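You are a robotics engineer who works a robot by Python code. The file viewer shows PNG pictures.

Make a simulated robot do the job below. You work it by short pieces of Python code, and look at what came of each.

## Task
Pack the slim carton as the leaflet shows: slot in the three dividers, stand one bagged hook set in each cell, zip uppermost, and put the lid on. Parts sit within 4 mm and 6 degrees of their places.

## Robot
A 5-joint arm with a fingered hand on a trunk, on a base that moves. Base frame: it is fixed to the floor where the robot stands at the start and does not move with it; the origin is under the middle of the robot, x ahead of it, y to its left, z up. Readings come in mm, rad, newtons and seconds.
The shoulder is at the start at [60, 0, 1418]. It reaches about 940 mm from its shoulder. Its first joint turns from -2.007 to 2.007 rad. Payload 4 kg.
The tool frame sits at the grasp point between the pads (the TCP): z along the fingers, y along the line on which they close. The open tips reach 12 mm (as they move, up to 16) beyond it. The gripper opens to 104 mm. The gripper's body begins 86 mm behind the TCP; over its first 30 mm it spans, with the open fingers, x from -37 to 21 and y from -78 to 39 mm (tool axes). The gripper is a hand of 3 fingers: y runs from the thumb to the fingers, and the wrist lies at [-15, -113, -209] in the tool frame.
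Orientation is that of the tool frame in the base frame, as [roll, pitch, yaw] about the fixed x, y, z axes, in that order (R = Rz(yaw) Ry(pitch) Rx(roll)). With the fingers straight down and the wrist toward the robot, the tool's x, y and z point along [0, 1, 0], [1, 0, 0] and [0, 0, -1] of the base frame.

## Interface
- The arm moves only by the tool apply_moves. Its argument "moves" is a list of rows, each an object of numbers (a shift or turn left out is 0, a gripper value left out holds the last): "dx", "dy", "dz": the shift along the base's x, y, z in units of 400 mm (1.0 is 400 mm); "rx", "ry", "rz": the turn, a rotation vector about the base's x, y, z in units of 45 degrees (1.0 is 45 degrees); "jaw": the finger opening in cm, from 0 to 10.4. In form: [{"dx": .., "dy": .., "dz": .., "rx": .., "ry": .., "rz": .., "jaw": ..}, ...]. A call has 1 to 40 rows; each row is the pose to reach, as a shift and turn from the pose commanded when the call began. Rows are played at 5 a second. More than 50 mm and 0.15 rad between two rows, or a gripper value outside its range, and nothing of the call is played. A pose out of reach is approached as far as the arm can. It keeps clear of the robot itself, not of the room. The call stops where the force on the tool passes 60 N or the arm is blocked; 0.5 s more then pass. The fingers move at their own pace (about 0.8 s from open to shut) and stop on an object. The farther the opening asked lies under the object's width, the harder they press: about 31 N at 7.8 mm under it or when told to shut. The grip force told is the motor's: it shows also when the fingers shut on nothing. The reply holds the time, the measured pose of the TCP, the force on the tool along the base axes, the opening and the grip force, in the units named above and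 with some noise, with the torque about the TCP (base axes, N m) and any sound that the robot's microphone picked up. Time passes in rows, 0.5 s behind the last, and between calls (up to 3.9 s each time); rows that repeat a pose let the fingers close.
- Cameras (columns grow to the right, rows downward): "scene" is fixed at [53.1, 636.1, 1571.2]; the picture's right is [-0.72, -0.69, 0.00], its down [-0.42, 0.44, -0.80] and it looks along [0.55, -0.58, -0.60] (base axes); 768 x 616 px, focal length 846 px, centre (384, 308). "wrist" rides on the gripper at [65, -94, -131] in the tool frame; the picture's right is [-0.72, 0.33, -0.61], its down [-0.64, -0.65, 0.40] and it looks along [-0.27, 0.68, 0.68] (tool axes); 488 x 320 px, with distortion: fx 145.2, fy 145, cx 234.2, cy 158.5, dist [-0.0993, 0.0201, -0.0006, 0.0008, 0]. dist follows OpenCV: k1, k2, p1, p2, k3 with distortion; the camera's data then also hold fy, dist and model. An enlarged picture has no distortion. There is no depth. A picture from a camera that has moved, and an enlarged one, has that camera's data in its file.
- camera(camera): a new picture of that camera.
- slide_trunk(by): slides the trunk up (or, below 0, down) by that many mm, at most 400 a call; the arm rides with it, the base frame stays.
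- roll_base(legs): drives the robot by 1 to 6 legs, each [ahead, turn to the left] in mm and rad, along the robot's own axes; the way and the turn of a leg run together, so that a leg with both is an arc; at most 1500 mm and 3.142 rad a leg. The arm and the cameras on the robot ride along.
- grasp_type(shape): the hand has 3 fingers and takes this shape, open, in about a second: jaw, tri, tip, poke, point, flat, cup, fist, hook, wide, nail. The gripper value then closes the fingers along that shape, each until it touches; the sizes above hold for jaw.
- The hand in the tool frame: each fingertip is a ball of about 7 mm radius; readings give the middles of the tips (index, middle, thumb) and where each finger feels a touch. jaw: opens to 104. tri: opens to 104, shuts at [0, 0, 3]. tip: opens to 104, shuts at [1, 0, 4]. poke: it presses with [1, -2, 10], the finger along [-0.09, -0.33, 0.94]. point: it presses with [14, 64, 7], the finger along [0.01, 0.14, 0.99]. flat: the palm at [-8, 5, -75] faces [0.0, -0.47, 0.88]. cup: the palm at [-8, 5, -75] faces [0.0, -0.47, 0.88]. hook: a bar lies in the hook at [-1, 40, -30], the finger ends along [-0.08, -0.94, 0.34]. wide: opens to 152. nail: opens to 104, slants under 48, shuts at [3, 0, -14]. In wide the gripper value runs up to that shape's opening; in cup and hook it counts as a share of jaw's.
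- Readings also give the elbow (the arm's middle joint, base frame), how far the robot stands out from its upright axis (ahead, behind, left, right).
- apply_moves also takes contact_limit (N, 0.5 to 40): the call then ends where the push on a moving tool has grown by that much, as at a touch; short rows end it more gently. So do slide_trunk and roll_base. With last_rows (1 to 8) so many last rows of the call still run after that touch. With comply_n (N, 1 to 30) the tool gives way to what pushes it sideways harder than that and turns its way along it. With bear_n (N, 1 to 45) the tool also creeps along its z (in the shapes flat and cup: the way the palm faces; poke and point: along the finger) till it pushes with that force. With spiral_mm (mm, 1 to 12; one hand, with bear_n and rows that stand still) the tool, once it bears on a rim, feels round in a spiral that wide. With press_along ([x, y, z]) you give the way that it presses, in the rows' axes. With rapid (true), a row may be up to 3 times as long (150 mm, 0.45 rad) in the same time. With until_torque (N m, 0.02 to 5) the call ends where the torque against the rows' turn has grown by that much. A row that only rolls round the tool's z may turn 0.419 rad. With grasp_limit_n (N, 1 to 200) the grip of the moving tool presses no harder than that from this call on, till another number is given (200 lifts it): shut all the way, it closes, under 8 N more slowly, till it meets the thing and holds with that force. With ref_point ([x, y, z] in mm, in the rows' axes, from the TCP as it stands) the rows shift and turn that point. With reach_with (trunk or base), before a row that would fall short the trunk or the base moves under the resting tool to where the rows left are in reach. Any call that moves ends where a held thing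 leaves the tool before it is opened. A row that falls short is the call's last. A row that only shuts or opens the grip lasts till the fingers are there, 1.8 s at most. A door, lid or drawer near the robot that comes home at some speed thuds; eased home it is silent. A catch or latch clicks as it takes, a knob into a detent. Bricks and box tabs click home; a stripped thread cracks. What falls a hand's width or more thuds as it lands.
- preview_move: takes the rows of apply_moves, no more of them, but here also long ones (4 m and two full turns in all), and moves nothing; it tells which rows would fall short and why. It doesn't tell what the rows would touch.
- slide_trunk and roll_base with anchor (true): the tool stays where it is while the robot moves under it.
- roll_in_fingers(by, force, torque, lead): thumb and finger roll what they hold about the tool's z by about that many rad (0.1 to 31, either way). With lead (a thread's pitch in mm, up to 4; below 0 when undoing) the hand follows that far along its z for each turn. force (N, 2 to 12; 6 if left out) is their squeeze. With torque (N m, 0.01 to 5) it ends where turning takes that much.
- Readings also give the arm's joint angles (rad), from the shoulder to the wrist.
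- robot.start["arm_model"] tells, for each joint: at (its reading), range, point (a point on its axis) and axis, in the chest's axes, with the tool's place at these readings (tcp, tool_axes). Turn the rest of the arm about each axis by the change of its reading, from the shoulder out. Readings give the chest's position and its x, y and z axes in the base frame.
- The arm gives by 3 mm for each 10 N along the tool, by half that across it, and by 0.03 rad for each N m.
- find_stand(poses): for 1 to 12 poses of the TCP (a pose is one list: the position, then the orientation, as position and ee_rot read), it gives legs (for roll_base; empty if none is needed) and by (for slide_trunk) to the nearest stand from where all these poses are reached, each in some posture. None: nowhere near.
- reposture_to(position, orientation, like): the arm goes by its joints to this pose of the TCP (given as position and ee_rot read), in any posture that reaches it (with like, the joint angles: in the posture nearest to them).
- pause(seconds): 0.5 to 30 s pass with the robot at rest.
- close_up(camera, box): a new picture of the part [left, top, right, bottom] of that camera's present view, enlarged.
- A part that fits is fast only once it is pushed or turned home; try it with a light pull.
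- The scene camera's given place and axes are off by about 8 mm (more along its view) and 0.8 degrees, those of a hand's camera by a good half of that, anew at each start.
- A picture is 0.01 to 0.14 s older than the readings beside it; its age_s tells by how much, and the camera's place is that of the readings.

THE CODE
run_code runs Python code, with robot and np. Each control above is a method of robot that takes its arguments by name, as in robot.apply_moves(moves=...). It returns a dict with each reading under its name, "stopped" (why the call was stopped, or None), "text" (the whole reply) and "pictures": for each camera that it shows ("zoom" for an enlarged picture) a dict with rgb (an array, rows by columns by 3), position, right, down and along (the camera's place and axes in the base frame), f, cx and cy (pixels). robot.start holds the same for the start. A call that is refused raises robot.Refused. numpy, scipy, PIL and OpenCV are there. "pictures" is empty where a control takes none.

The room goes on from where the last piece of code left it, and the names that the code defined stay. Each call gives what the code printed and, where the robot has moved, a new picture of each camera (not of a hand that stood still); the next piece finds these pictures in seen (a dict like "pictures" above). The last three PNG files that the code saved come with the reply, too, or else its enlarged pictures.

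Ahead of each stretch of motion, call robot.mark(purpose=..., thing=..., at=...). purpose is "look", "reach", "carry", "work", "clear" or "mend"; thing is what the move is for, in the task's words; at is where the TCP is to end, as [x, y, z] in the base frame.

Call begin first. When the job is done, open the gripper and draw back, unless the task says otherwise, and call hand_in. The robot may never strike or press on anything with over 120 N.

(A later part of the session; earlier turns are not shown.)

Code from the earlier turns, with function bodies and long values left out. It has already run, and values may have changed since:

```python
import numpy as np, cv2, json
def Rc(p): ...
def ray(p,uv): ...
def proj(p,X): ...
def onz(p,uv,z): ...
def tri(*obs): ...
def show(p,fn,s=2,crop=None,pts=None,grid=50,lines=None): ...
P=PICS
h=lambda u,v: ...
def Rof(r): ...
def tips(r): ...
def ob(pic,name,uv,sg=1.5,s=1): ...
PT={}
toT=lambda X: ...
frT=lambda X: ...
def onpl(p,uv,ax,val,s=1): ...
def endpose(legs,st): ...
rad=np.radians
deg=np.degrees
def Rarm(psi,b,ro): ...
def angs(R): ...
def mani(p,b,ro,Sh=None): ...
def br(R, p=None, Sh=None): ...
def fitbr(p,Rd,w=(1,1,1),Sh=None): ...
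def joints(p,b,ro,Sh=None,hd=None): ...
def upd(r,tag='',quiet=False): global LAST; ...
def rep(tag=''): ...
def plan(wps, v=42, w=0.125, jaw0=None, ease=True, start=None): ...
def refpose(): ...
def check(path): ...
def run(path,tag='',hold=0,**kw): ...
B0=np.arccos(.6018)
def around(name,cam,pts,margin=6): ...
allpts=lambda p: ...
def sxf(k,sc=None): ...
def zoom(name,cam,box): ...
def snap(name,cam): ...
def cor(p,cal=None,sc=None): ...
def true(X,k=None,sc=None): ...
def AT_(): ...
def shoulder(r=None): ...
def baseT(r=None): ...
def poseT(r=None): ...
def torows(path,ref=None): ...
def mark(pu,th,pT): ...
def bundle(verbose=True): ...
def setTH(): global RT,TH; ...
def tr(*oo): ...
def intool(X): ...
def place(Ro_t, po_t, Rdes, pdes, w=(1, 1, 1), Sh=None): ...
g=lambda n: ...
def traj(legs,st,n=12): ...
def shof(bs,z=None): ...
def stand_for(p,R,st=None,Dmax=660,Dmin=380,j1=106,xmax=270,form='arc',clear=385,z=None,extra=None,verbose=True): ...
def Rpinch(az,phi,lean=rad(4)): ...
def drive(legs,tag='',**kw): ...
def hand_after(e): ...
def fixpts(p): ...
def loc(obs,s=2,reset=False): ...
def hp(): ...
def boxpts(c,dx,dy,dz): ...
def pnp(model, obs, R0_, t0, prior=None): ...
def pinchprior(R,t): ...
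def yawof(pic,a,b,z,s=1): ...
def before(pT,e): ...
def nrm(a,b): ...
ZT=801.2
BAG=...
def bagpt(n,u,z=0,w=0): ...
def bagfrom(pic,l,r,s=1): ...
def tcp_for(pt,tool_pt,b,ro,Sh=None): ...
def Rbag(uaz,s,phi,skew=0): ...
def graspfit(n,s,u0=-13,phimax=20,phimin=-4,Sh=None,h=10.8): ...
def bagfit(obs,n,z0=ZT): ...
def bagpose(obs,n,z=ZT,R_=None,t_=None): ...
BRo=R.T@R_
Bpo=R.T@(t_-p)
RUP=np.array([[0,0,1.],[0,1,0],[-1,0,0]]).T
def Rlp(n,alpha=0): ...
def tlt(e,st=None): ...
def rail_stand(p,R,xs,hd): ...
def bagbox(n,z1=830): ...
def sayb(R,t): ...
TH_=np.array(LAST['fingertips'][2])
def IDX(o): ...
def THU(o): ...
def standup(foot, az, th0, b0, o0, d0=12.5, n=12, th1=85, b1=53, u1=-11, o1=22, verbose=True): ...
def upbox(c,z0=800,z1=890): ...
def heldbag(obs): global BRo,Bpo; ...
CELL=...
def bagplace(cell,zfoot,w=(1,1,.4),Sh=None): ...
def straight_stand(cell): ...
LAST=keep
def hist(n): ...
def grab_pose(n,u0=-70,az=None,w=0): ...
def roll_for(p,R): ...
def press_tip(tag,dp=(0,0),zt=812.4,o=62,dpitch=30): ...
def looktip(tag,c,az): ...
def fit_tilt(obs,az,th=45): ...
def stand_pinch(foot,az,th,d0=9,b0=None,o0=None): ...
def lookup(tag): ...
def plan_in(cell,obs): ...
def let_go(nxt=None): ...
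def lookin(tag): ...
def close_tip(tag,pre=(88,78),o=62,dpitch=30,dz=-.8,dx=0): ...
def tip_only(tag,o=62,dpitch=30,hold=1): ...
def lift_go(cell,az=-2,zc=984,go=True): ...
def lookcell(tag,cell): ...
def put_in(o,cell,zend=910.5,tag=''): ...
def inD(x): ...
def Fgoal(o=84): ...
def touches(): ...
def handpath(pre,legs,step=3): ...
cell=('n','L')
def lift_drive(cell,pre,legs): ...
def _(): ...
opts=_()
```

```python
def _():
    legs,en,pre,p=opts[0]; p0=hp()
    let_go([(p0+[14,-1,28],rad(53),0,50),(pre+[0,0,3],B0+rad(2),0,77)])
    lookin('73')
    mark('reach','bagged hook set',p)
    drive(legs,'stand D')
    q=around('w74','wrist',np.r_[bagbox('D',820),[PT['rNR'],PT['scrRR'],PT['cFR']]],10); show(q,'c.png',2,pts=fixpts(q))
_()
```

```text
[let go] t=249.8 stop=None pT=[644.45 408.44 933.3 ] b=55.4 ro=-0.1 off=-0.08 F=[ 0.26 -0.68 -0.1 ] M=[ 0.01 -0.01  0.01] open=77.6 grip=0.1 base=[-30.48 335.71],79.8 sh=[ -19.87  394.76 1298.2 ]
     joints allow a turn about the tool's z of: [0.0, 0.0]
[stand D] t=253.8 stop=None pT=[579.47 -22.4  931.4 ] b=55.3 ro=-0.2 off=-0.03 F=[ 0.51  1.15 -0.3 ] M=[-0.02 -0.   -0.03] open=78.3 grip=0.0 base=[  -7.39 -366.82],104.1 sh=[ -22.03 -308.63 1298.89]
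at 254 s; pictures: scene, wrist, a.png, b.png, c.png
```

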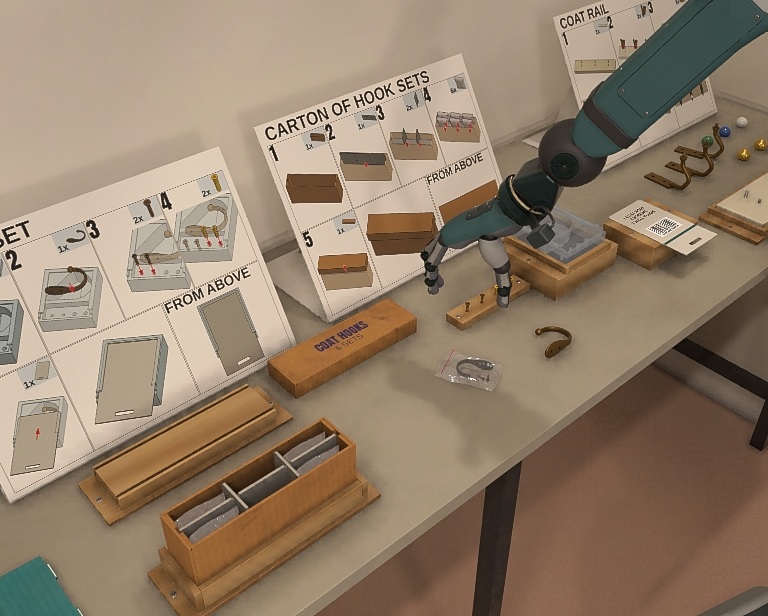

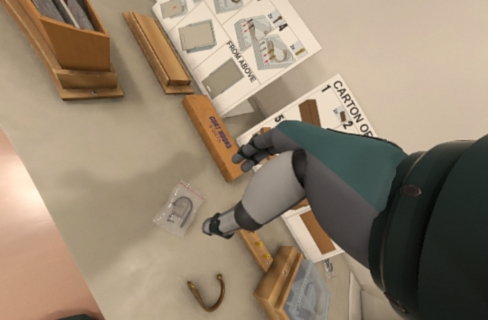

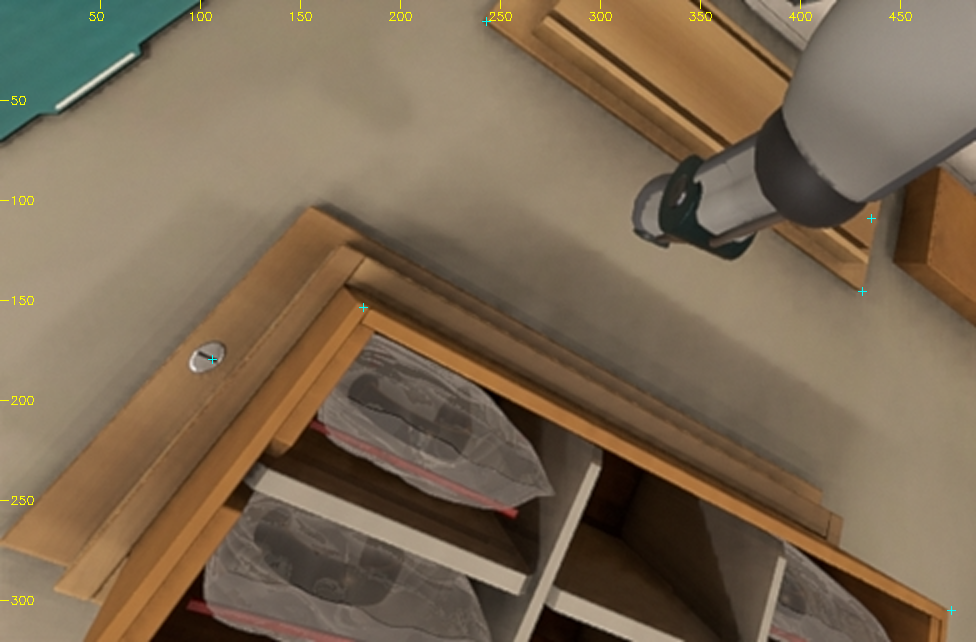

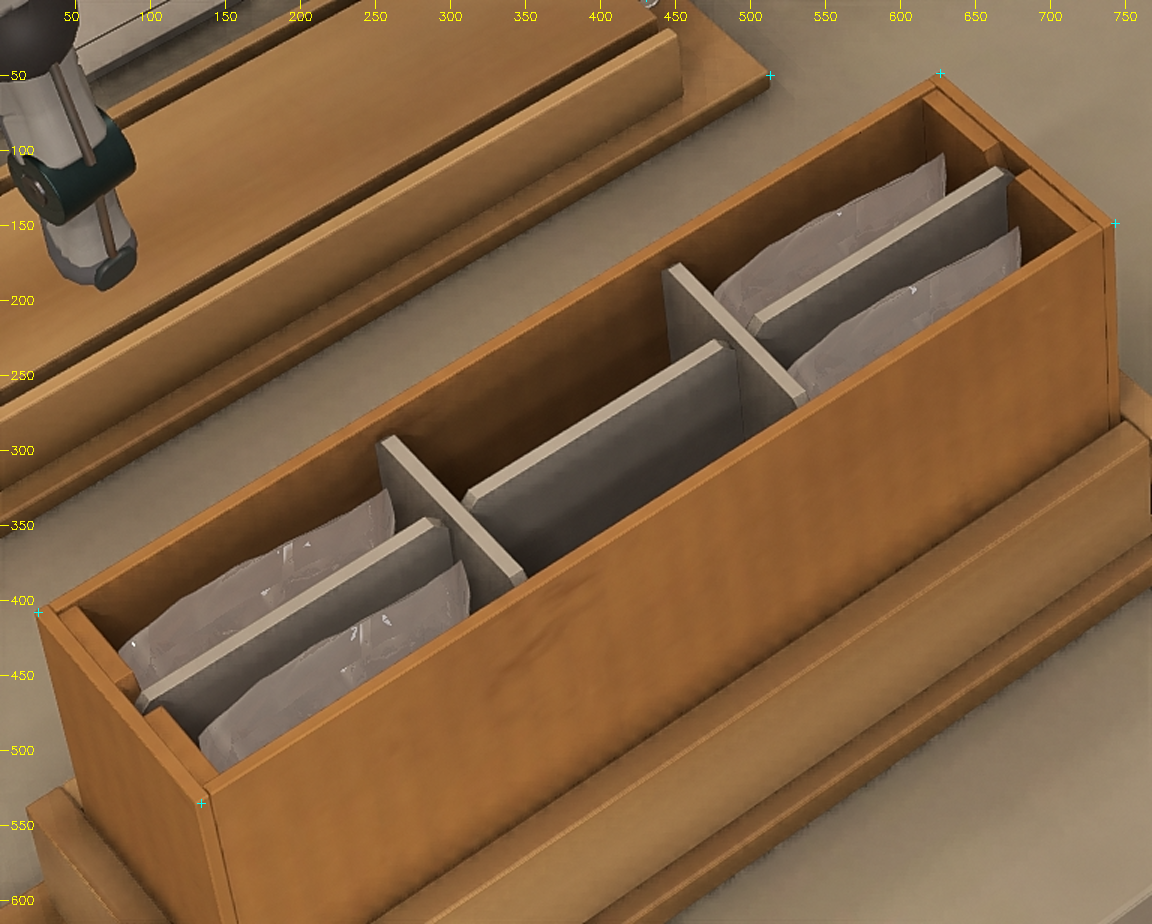

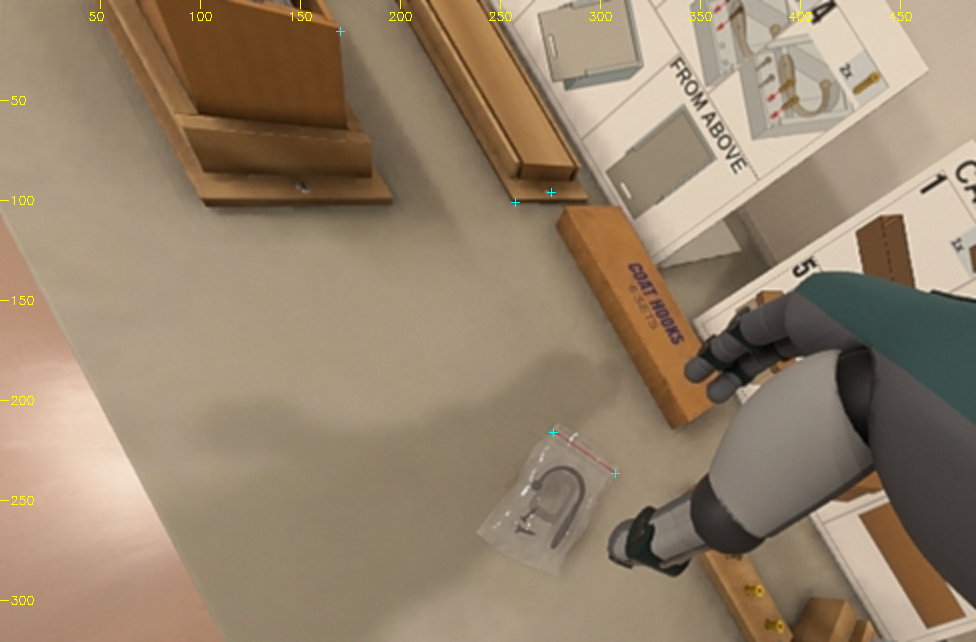

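```python
PT['zDl']=frT(bagpt('D',0,813.4,27)); PT['zDr']=frT(bagpt('D',0,813.4,-27))
loc({'w74':dict(cFR=(340,27),rNR=(514,201),scrRR=(552,192),zDl=(555,433),zDr=(616,472))})
def above(n,tag,u0=-67.5,w=1.5):
    b=B0+rad(2.2); p=tcp_for(bagpt(n,u0,ZT+9,w),THU(77),b,0); print(p,deg(mani(p,b,0)[1]))
    z=hp()[2]; path=plan(([(np.r_[p[:2],880],b,0,77)] if z>905 else [])+[(np.r_[p[:2],832],b,0,77)],v=35); check(path)
    mark('reach','bagged hook set',p)
    run(path,'above '+n)
    Z=frT(np.array([bagpt(n,0,813.4,27),bagpt(n,0,813.4,-27)]))
    q=around('w'+tag,'wrist',bagbox(n,820),12); show(q,'a.png',2,pts=proj(cor(q),np.r_[Z,true(tips(LAST))]))
    q=around('s'+tag,'scene',bagbox(n,840),18); show(q,'b.png',1.5,pts=proj(cor(q),np.r_[Z,true(tips(LAST))]))
above('D','75')
```

```text
loc cost 2.7 tcp moved by [ 0.55 -0.1   0.  ] dyaw 0.25 +- 0.26 [('cFR', [0.1, 1.7]), ('rNR', [0.5, -0.9]), ('scrRR', [-1.4, -1.0]), ('zDl', [-0.4, -1.0]), ('zDr', [-0.2, 0.8])]
[576.25 -16.7  811.41] 24.99248100985867
rows 5 jmin [ 1.39  1.16  1.2  -0.05 -0.  ] jmax [1.39 1.38 1.37 0.01 0.  ]
   preview: every row is in reach
fingertips at the last pose, as now bent (base frame): [[614.0, -44.0, 828.0], [620.0, -60.0, 828.0], [530.0, -81.0, 832.0]]
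[above D] t=255.2 stop=None pT=[576.47 -16.18 832.6 ] b=55.4 ro=-0.1 off=0.05 F=[ 0.61 -0.15  0.2 ] M=[-0.    0.01 -0.01] open=78.3 grip=0.1 base=[  -5.3  -369.69],104.4 sh=[ -20.23 -311.57 1298.9 ]
     joints allow a turn about the tool's z of: [0.0, 0.0]
at 255 s; pictures: scene, wrist, a.png, b.png
```

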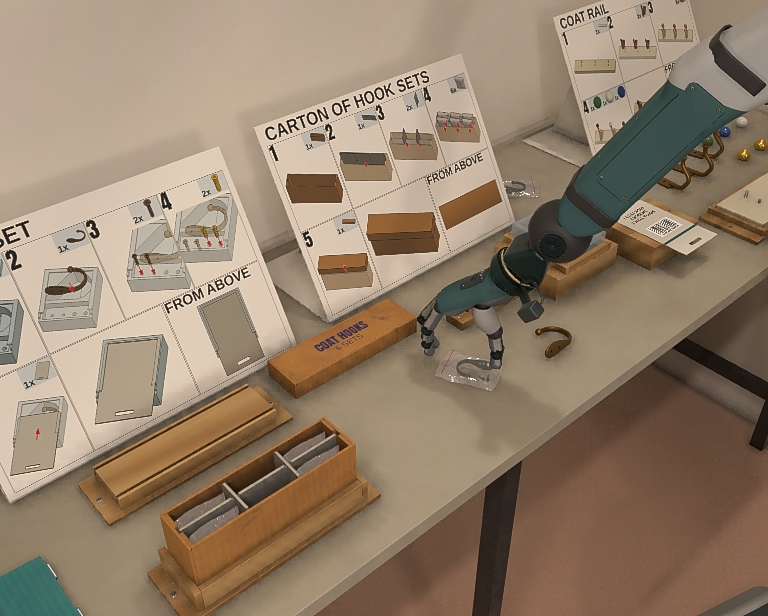

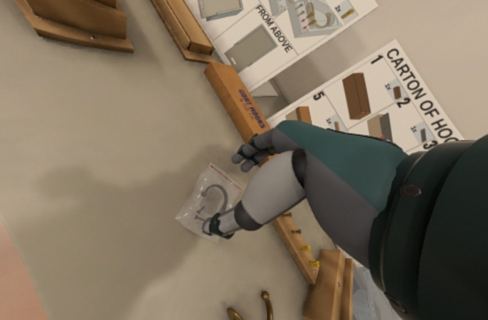

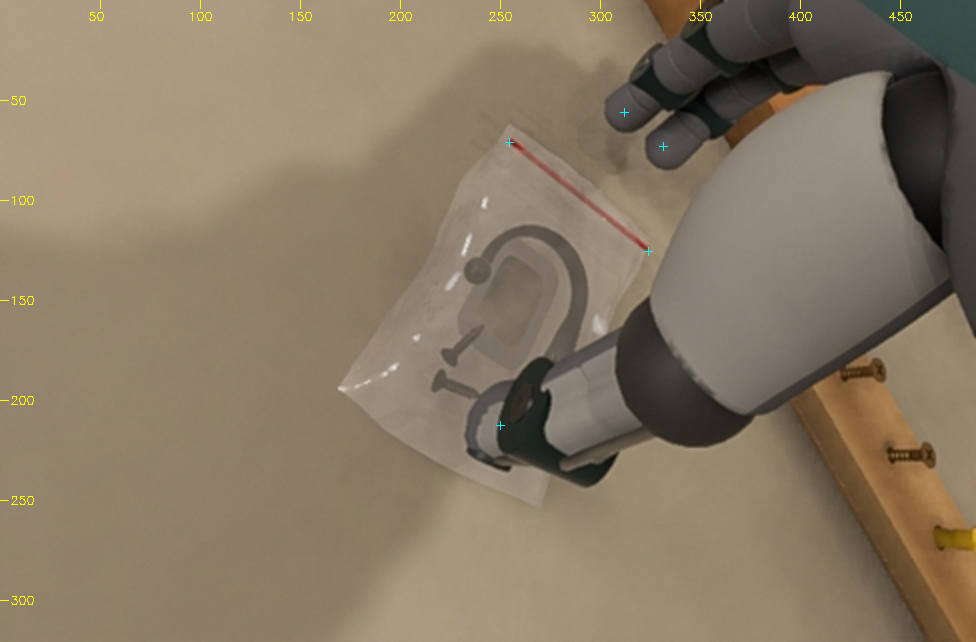

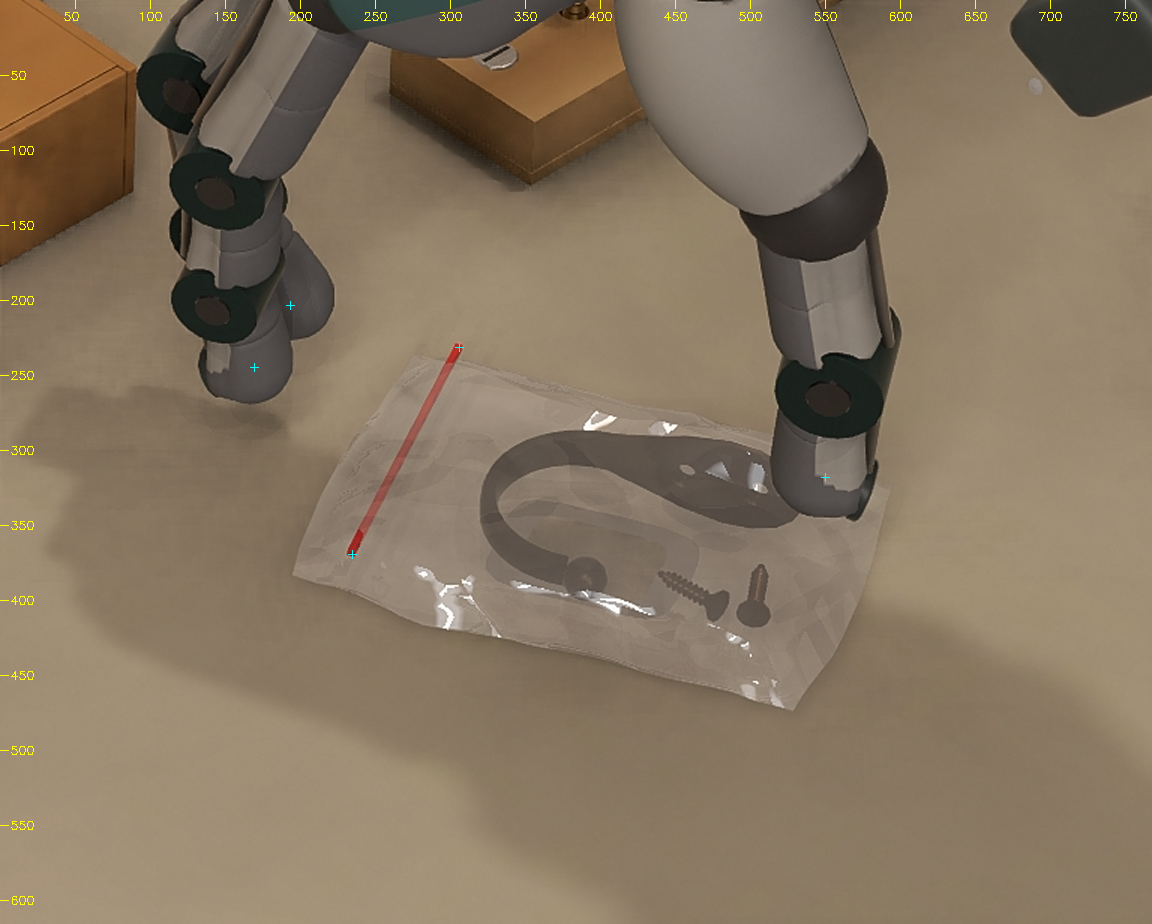

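```python
def press_close_tip(tag,dp=(0,0),zt=812.6):
    p0,Rr=refpose(); b=B0+rad(2.2); p=np.r_[p0[:2]+dp,zt]
    mark('reach','bagged hook set',p)
    run(plan([(p,b,0,77)],v=5,ease=False),'press '+tag,contact_limit=3)
    p0,Rr=refpose(); b0,ro0,_=br(Rr,p0)
    mark('work','bagged hook set',p0)
    run([(p0,Rr,62.,b0,ro0)]*2,'close '+tag,grasp_limit_n=3); t=touches()
    if any(x is not None and x[2]<4.5 for x in t[:2]): return tip_only(tag,dpitch=deg(b0)-25,hold=0)
    return p0+Rr@TH_
THC=press_close_tip('D'); looktip('76',THC,rad(25))
```

```text
[press D] t=256.7 stop=None pT=[576.71 -15.45 813.3 ] b=55.0 ro=0.1 off=-0.00 F=[-0.53  0.36  0.5 ] M=[ 0.02 -0.01 -0.01] open=74.7 grip=0.0 base=[  -5.3  -369.69],104.4 sh=[ -20.23 -311.57 1298.9 ]
     touch: [-, -, [-0.4, -41.7, 6.2]] | joints allow a turn about the tool's z of: [0.0, 0.0]
[close D] t=257.6 stop=None pT=[576.32 -15.59 813.8 ] b=55.0 ro=0.1 off=-0.01 F=[-0.19 -0.12  1.4 ] M=[-0.01  0.04 -0.03] open=76.1 grip=3.2 base=[  -5.49 -369.8 ],104.4 sh=[ -20.42 -311.69 1299.01]
     mean force: [-0.01, 0.2, 1.46] | touch: [[5.9, 39.5, 7.1], [-10.6, 39.6, 6.0], [-0.4, -41.1, 7.4]] | joints allow a turn about the tool's z of: [0.0, 0.0]
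at 258 s; pictures: scene, wrist, a.png, b.png
```

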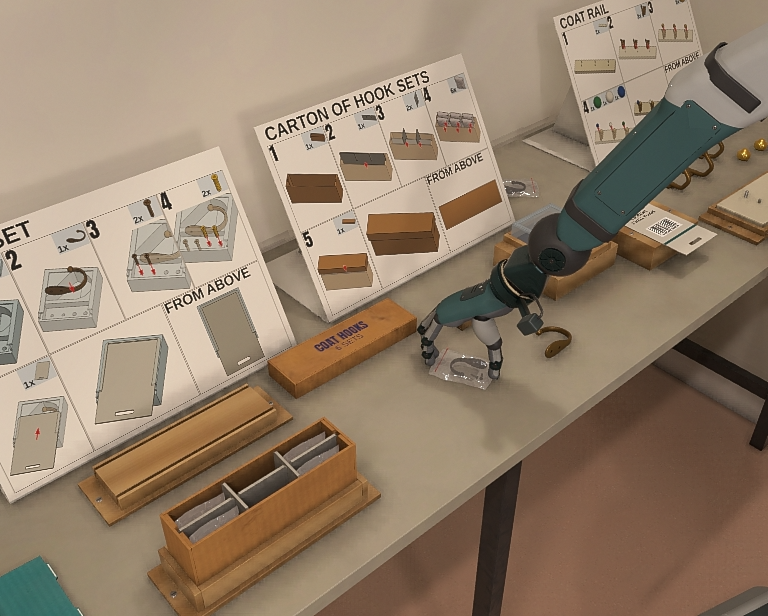

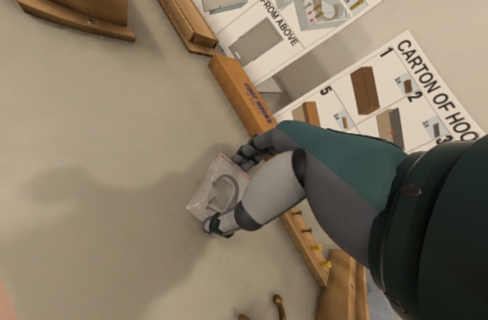

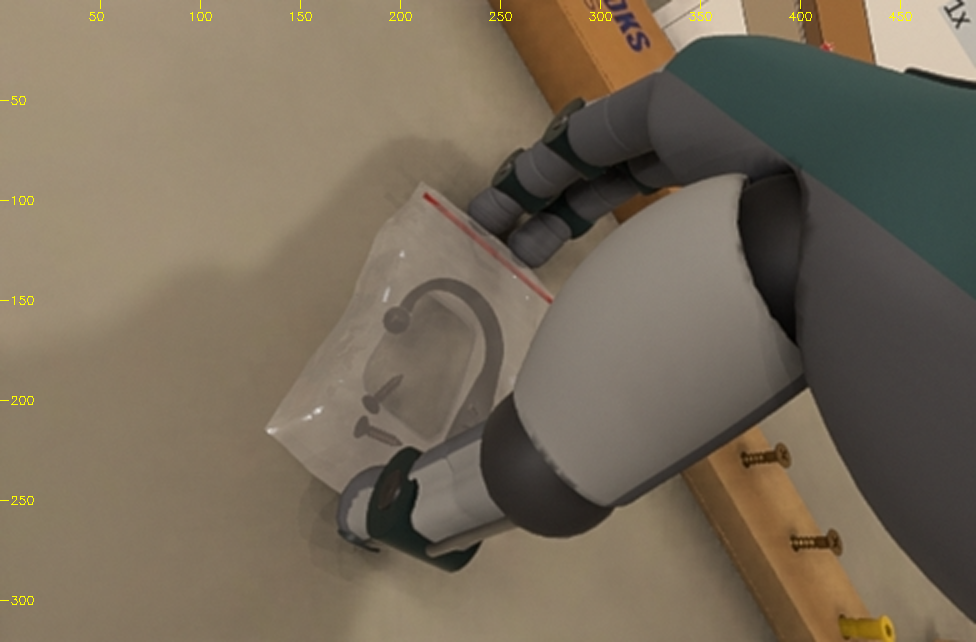

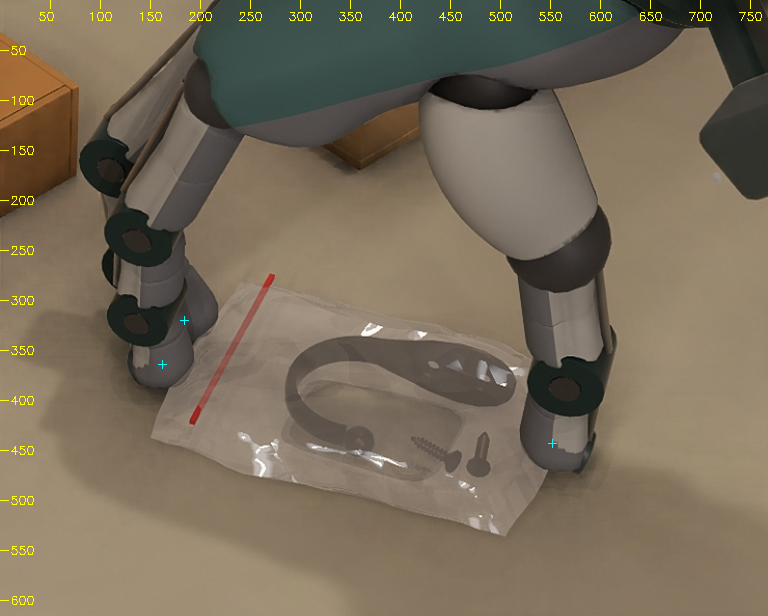

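```python
BAG['D']=bagfrom('s76',(192,424),(272,274),1); bagfrom('w76',(424,194),(553,302),2)
def _():
    def at(u,z,b,o): return (tcp_for(bagpt('D',u,z,1.5),THU(o),rad(b),0),rad(b),0,o)
    p0,Rr=refpose(); t=p0+Rr@THU(76); c,a=BAG['D']; u=(t[:2]-c)@[np.cos(rad(a)),np.sin(rad(a))]; print('thumb u',u,t)
    path=[(p0,Rr,80.,br(Rr,p0)[0],0.)]+plan([at(u+1,820,58.5,80),at(-69,827,62.5,80),at(-65,826,62,76)],v=6,w=.05,jaw0=80,ease=False)
    st=np.r_[path[-1][0],path[-1][3],0,76]
    path+=plan([at(-65,818,57.3,76)],v=1.6,w=.03,start=st,jaw0=76,ease=False)
    for q in path: print((q[0]+q[1]@IDX(q[2])).round(1),(q[0]+q[1]@THU(q[2])).round(1),round(q[2]),round(deg(q[3])))
    mark('mend','bagged hook set',path[-1][0])
    run(path,'rock D',grasp_limit_n=5,contact_limit=4); print(toT(true(tips(LAST))))
    Z=frT(np.array([bagpt('D',0,813.4,27),bagpt('D',0,813.4,-27)]))
    q=around('w77','wrist',bagbox('D',820),12); show(q,'a.png',2,pts=proj(cor(q),np.r_[Z,true(tips(LAST))]))
    q=around('s77','scene',bagbox('D',840),14); show(q,'b.png',1.5,pts=proj(cor(q),np.r_[Z,true(tips(LAST))]))
_()
```

```text
zip (array([603.04,  -3.42]), np.float64(26.514310273768864)) len 55.1
zip (array([600.99,  -2.96]), np.float64(26.612895317131702)) len 51.3
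thumb u -75.40736850092186 [534.56 -35.06 812.39]
[618.8   4.2 808. ] [532.7 -35.9 812.5] 80 55
[620.3   4.4 809.2] [534.6 -35.6 817.4] 80 57
[622.    4.9 809.9] [536.6 -35.  821.8] 80 59
[623.4   5.6 810.1] [538.5 -34.  825.7] 80 62
[625.5   6.9 810.6] [544.2 -31.1 826. ] 76 62
[625.8   7.  810.4] [544.2 -31.1 823.3] 76 60
[626.1   7.2 810.2] [544.2 -31.1 820.7] 76 59
[626.3   7.3 810. ] [544.2 -31.1 818. ] 76 57
[rock D] t=260.0 stop=None pT=[584.49 -10.17 818.6 ] b=57.3 ro=0.1 off=-0.15 F=[ 0.31 -0.07  0.4 ] M=[-0.02  0.02  0.03] open=77.4 grip=0.1 base=[  -5.41 -369.6 ],104.4 sh=[ -20.34 -311.48 1298.99]
     joints allow a turn about the tool's z of: [0.0, 0.0]
[[622.14  14.26 810.96]
 [630.32  -1.78 811.23]
 [542.37 -29.75 818.36]]
at 260 s; pictures: scene, wrist, a.png, b.png
```

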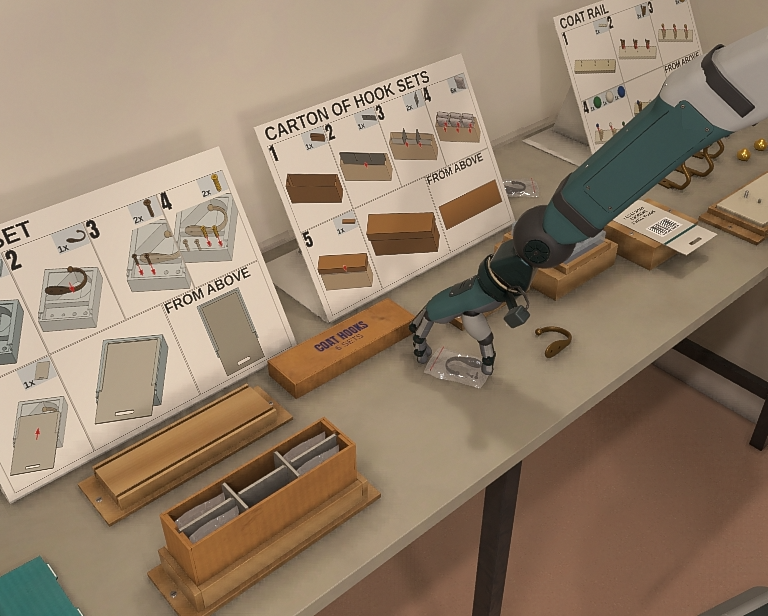

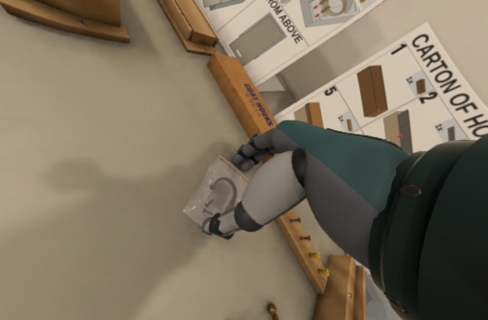

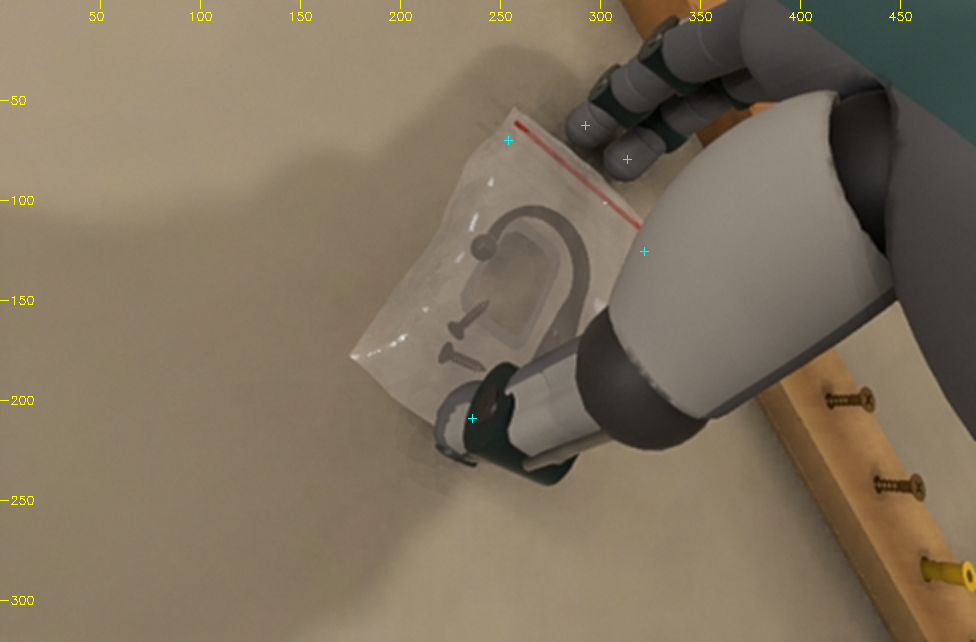

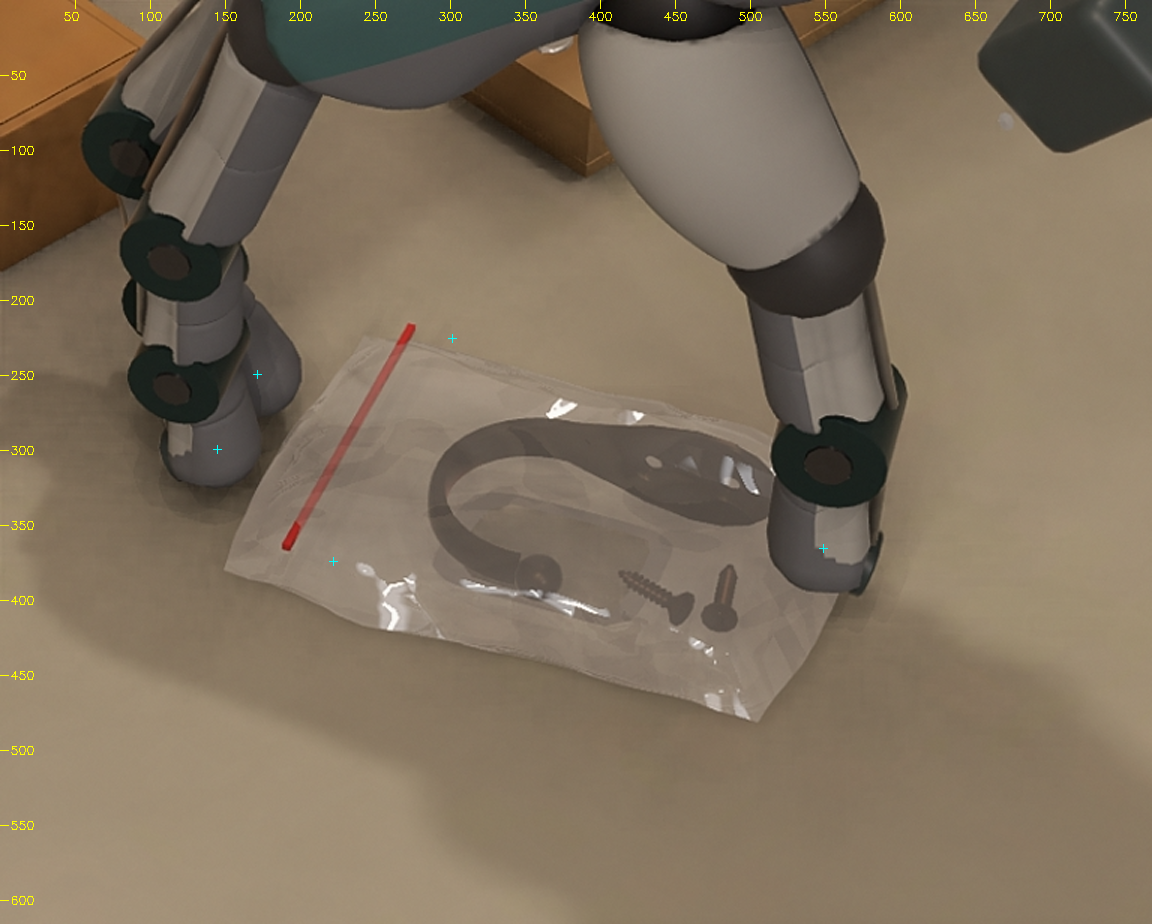

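```python
BAG['D']=bagfrom('s77',(286,549),(412,324),1.5)
def rock(n,tag,uf=20,o=72,first=None,zf=809.3):
    L=o+15
    def at(zt,oo=o,u=uf,z=zf):
        b=B0+np.arcsin((zt-z-1.2)/(oo+15)); return (tcp_for(bagpt(n,u,z,1.5),IDX(oo),b,0),b,0,oo)
    path=plan((first or [])+[at(825,o+3,uf,zf+1.2),at(824.5,o,uf,zf+.3)],v=5,w=.05,ease=False)
    for zt in (821,817.5,814.5,812.8):
        p,b,_,oo=at(zt); path.append((p,mani(p,b,0)[0],float(oo),b,0.))
    path+=[path[-1][:2]+(62.,)+path[-1][3:]]
    for q in path: print((q[0]+q[1]@IDX(q[2])).round(1),(q[0]+q[1]@THU(q[2])).round(1),round(q[2]),round(deg(q[3])))
    mark('work','bagged hook set',path[-1][0])
    run(path,'rock '+n,grasp_limit_n=4,contact_limit=8); print(toT(true(tips(LAST))))
    t=touches()
    if any(x is not None and x[2]<4.0 for x in t[:2]): return tip_only(n,dpitch=deg(br(poseT()[1],hp())[0])-25,hold=0)
    p0,Rr=refpose(); return p0+Rr@TH_
THC=rock('D','78'); looktip('78',THC,rad(25))
```

```text
zip (array([609.24,  -0.64]), np.float64(25.9039187388959)) len 55.0
[625.3   8.9 811.6] [544.2 -29.2 823.6] 75 60
[626.6   9.4 809.6] [549.  -27.  824.5] 72 62
[626.6   9.4 809.3] [548.6 -27.2 821. ] 72 60
[626.6   9.4 809.3] [548.2 -27.4 817.5] 72 58
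[626.6   9.4 809.3] [548.  -27.5 814.5] 72 56
[626.6   9.4 809.3] [547.9 -27.6 812.8] 72 55
[622.    7.3 809.4] [552.4 -25.4 812.7] 62 55
[rock D] t=262.2 stop=None pT=[588.19 -11.26 814.  ] b=54.6 ro=0.0 off=0.06 F=[0.17 0.32 3.5 ] M=[-0.06  0.12 -0.02] open=72.3 grip=4.1 base=[  -5.59 -369.81],104.4 sh=[ -20.52 -311.7  1299.01]
     touch: [[6.5, 37.6, 5.2], [-10.7, 37.3, 5.2], [0.3, -41.7, 6.1]] | joints allow a turn about the tool's z of: [0.0, 0.0]
[[623.42  11.12 809.26]
 [631.7   -3.11 809.  ]
 [547.1  -29.76 812.54]]
at 262 s; pictures: scene, wrist, a.png, b.png
```

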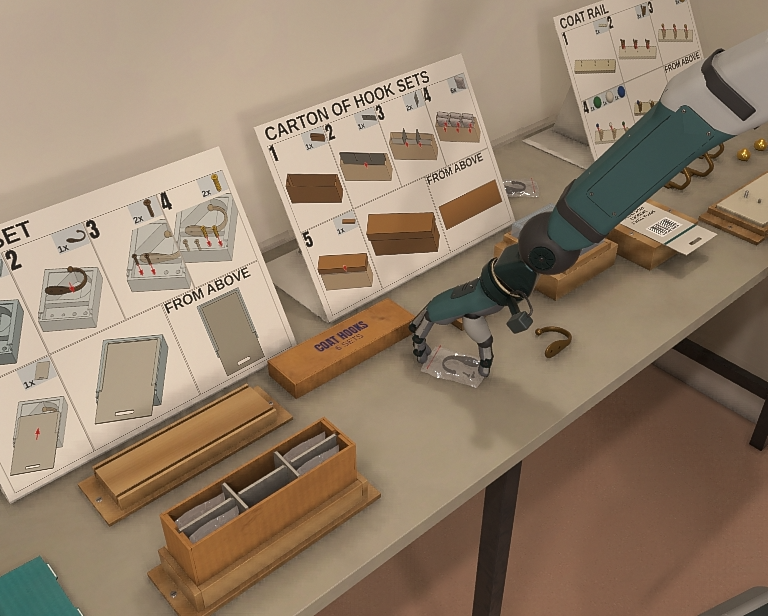

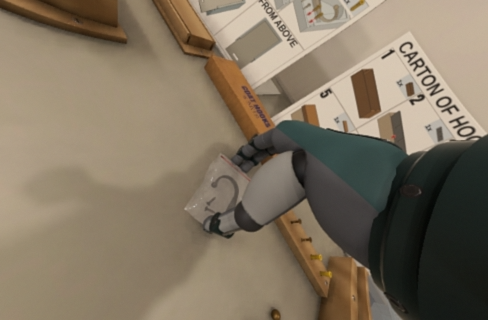

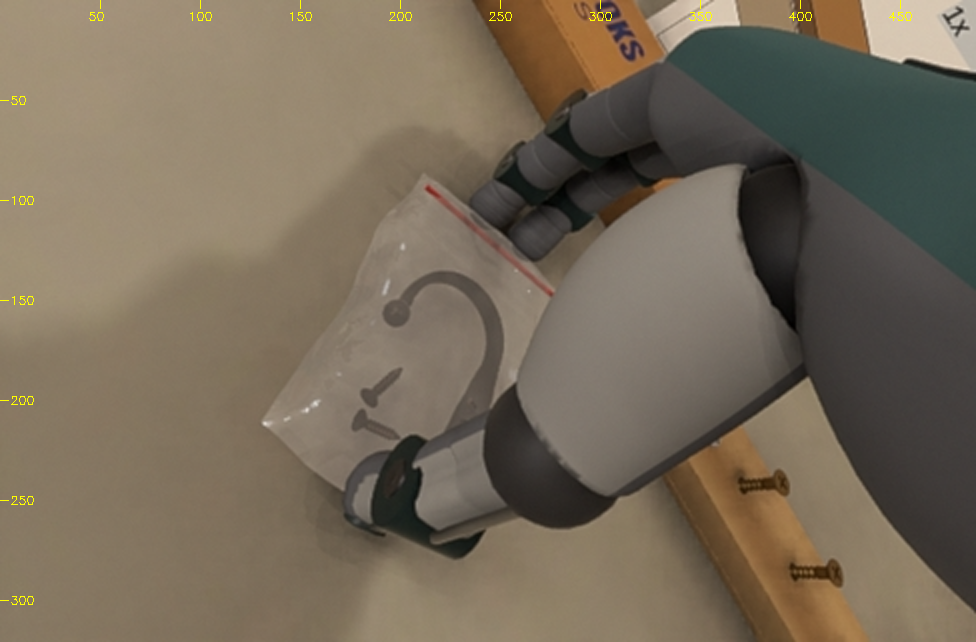

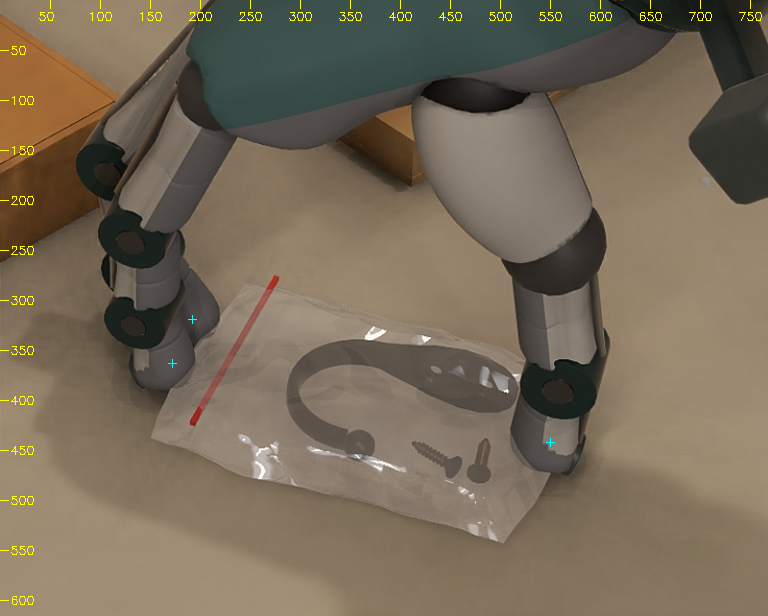

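```python
def _():
    p0,Rr=refpose(); b0,ro0,_=br(Rr,p0); c=p0+Rr@TH_; path=[]
    for s in [.05,.13,.25,.38,.51,.64,.77,.9,1]:
        bb=b0+(rad(25)-b0)*s; q=tcp_for(c,TH_,bb,0); path.append((q,mani(q,bb,0)[0],62.,bb,0.))
    mark('work','bagged hook set',path[-1][0])
    run(path,'tip D',contact_limit=12,grasp_limit_n=4); return c
THC=_(); looktip('79',THC,rad(25))
```

```text
[tip D] t=264.6 stop=stopped in row 9: the held thing left the tool; the commanded pose is now the measured one pT=[582.64 -15.65 836.7 ] b=26.4 ro=-0.0 off=0.22 F=[ 0.31  1.13 -0.3 ] M=[0.02 0.01 0.  ] open=60.2 grip=4.0 base=[  -5.4 -369.7],104.4 sh=[ -20.33 -311.58 1298.9 ]
     joints allow a turn about the tool's z of: [0.0, 0.0] | stopped in row 9: the held thing left the tool; the commanded pose is now the measured one
at 265 s; pictures: scene, wrist, a.png, b.png
```

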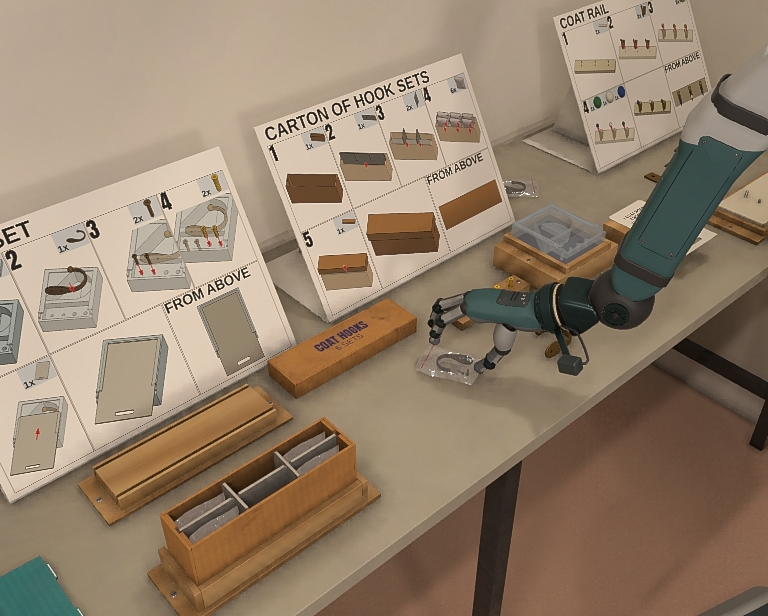

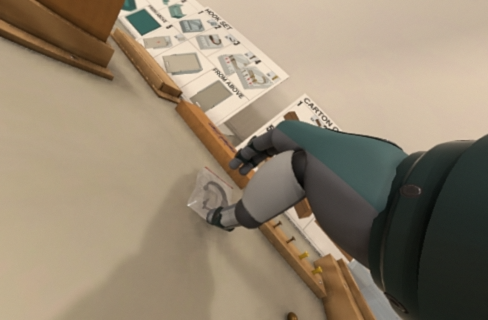

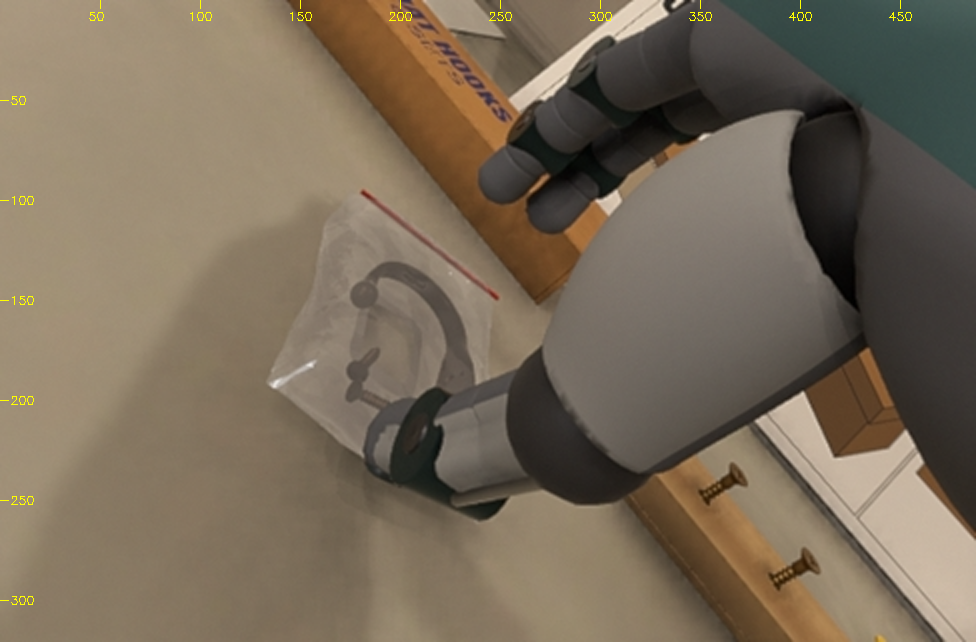

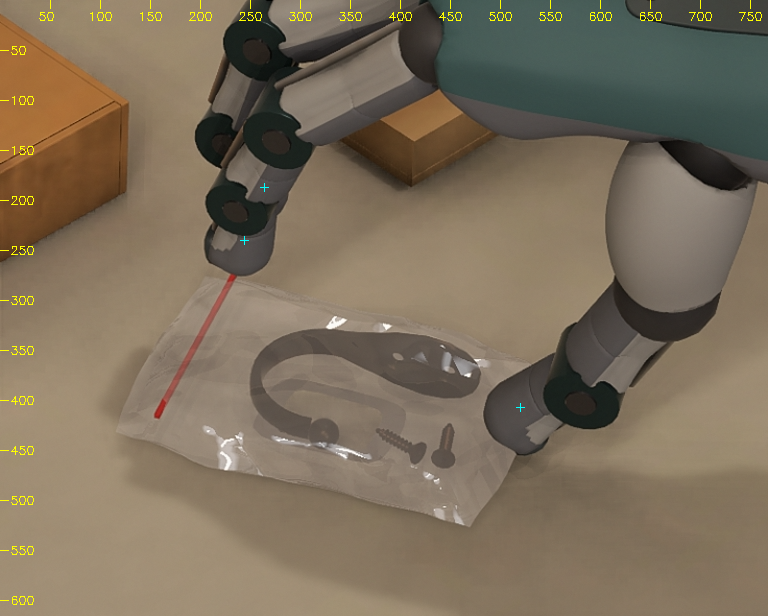

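```python
for k in ('w34','w34b','w35','w35_A','w36','s36'): print(k,toT(P[k]['position']),P[k]['f'])
show(P['w35_A'],'a.png',2); show(P['w36'],'b.png',2); show(P['w35'],'c.png',2)
```

```text
w34 [ 448.01   57.92 1032.3 ] 451.7
w34b [ 448.01   57.92 1032.3 ] 295.3
w35 [ 411.64  231.37 1063.1 ] 350.6
w35_A [ 411.64  231.37 1063.1 ] 541.9
w36 [418.74 228.06 947.8 ] 338.7
s36 [  -0.78  638.31 1571.2 ] 4609.0
at 265 s; pictures: a.png, b.png, c.png
```

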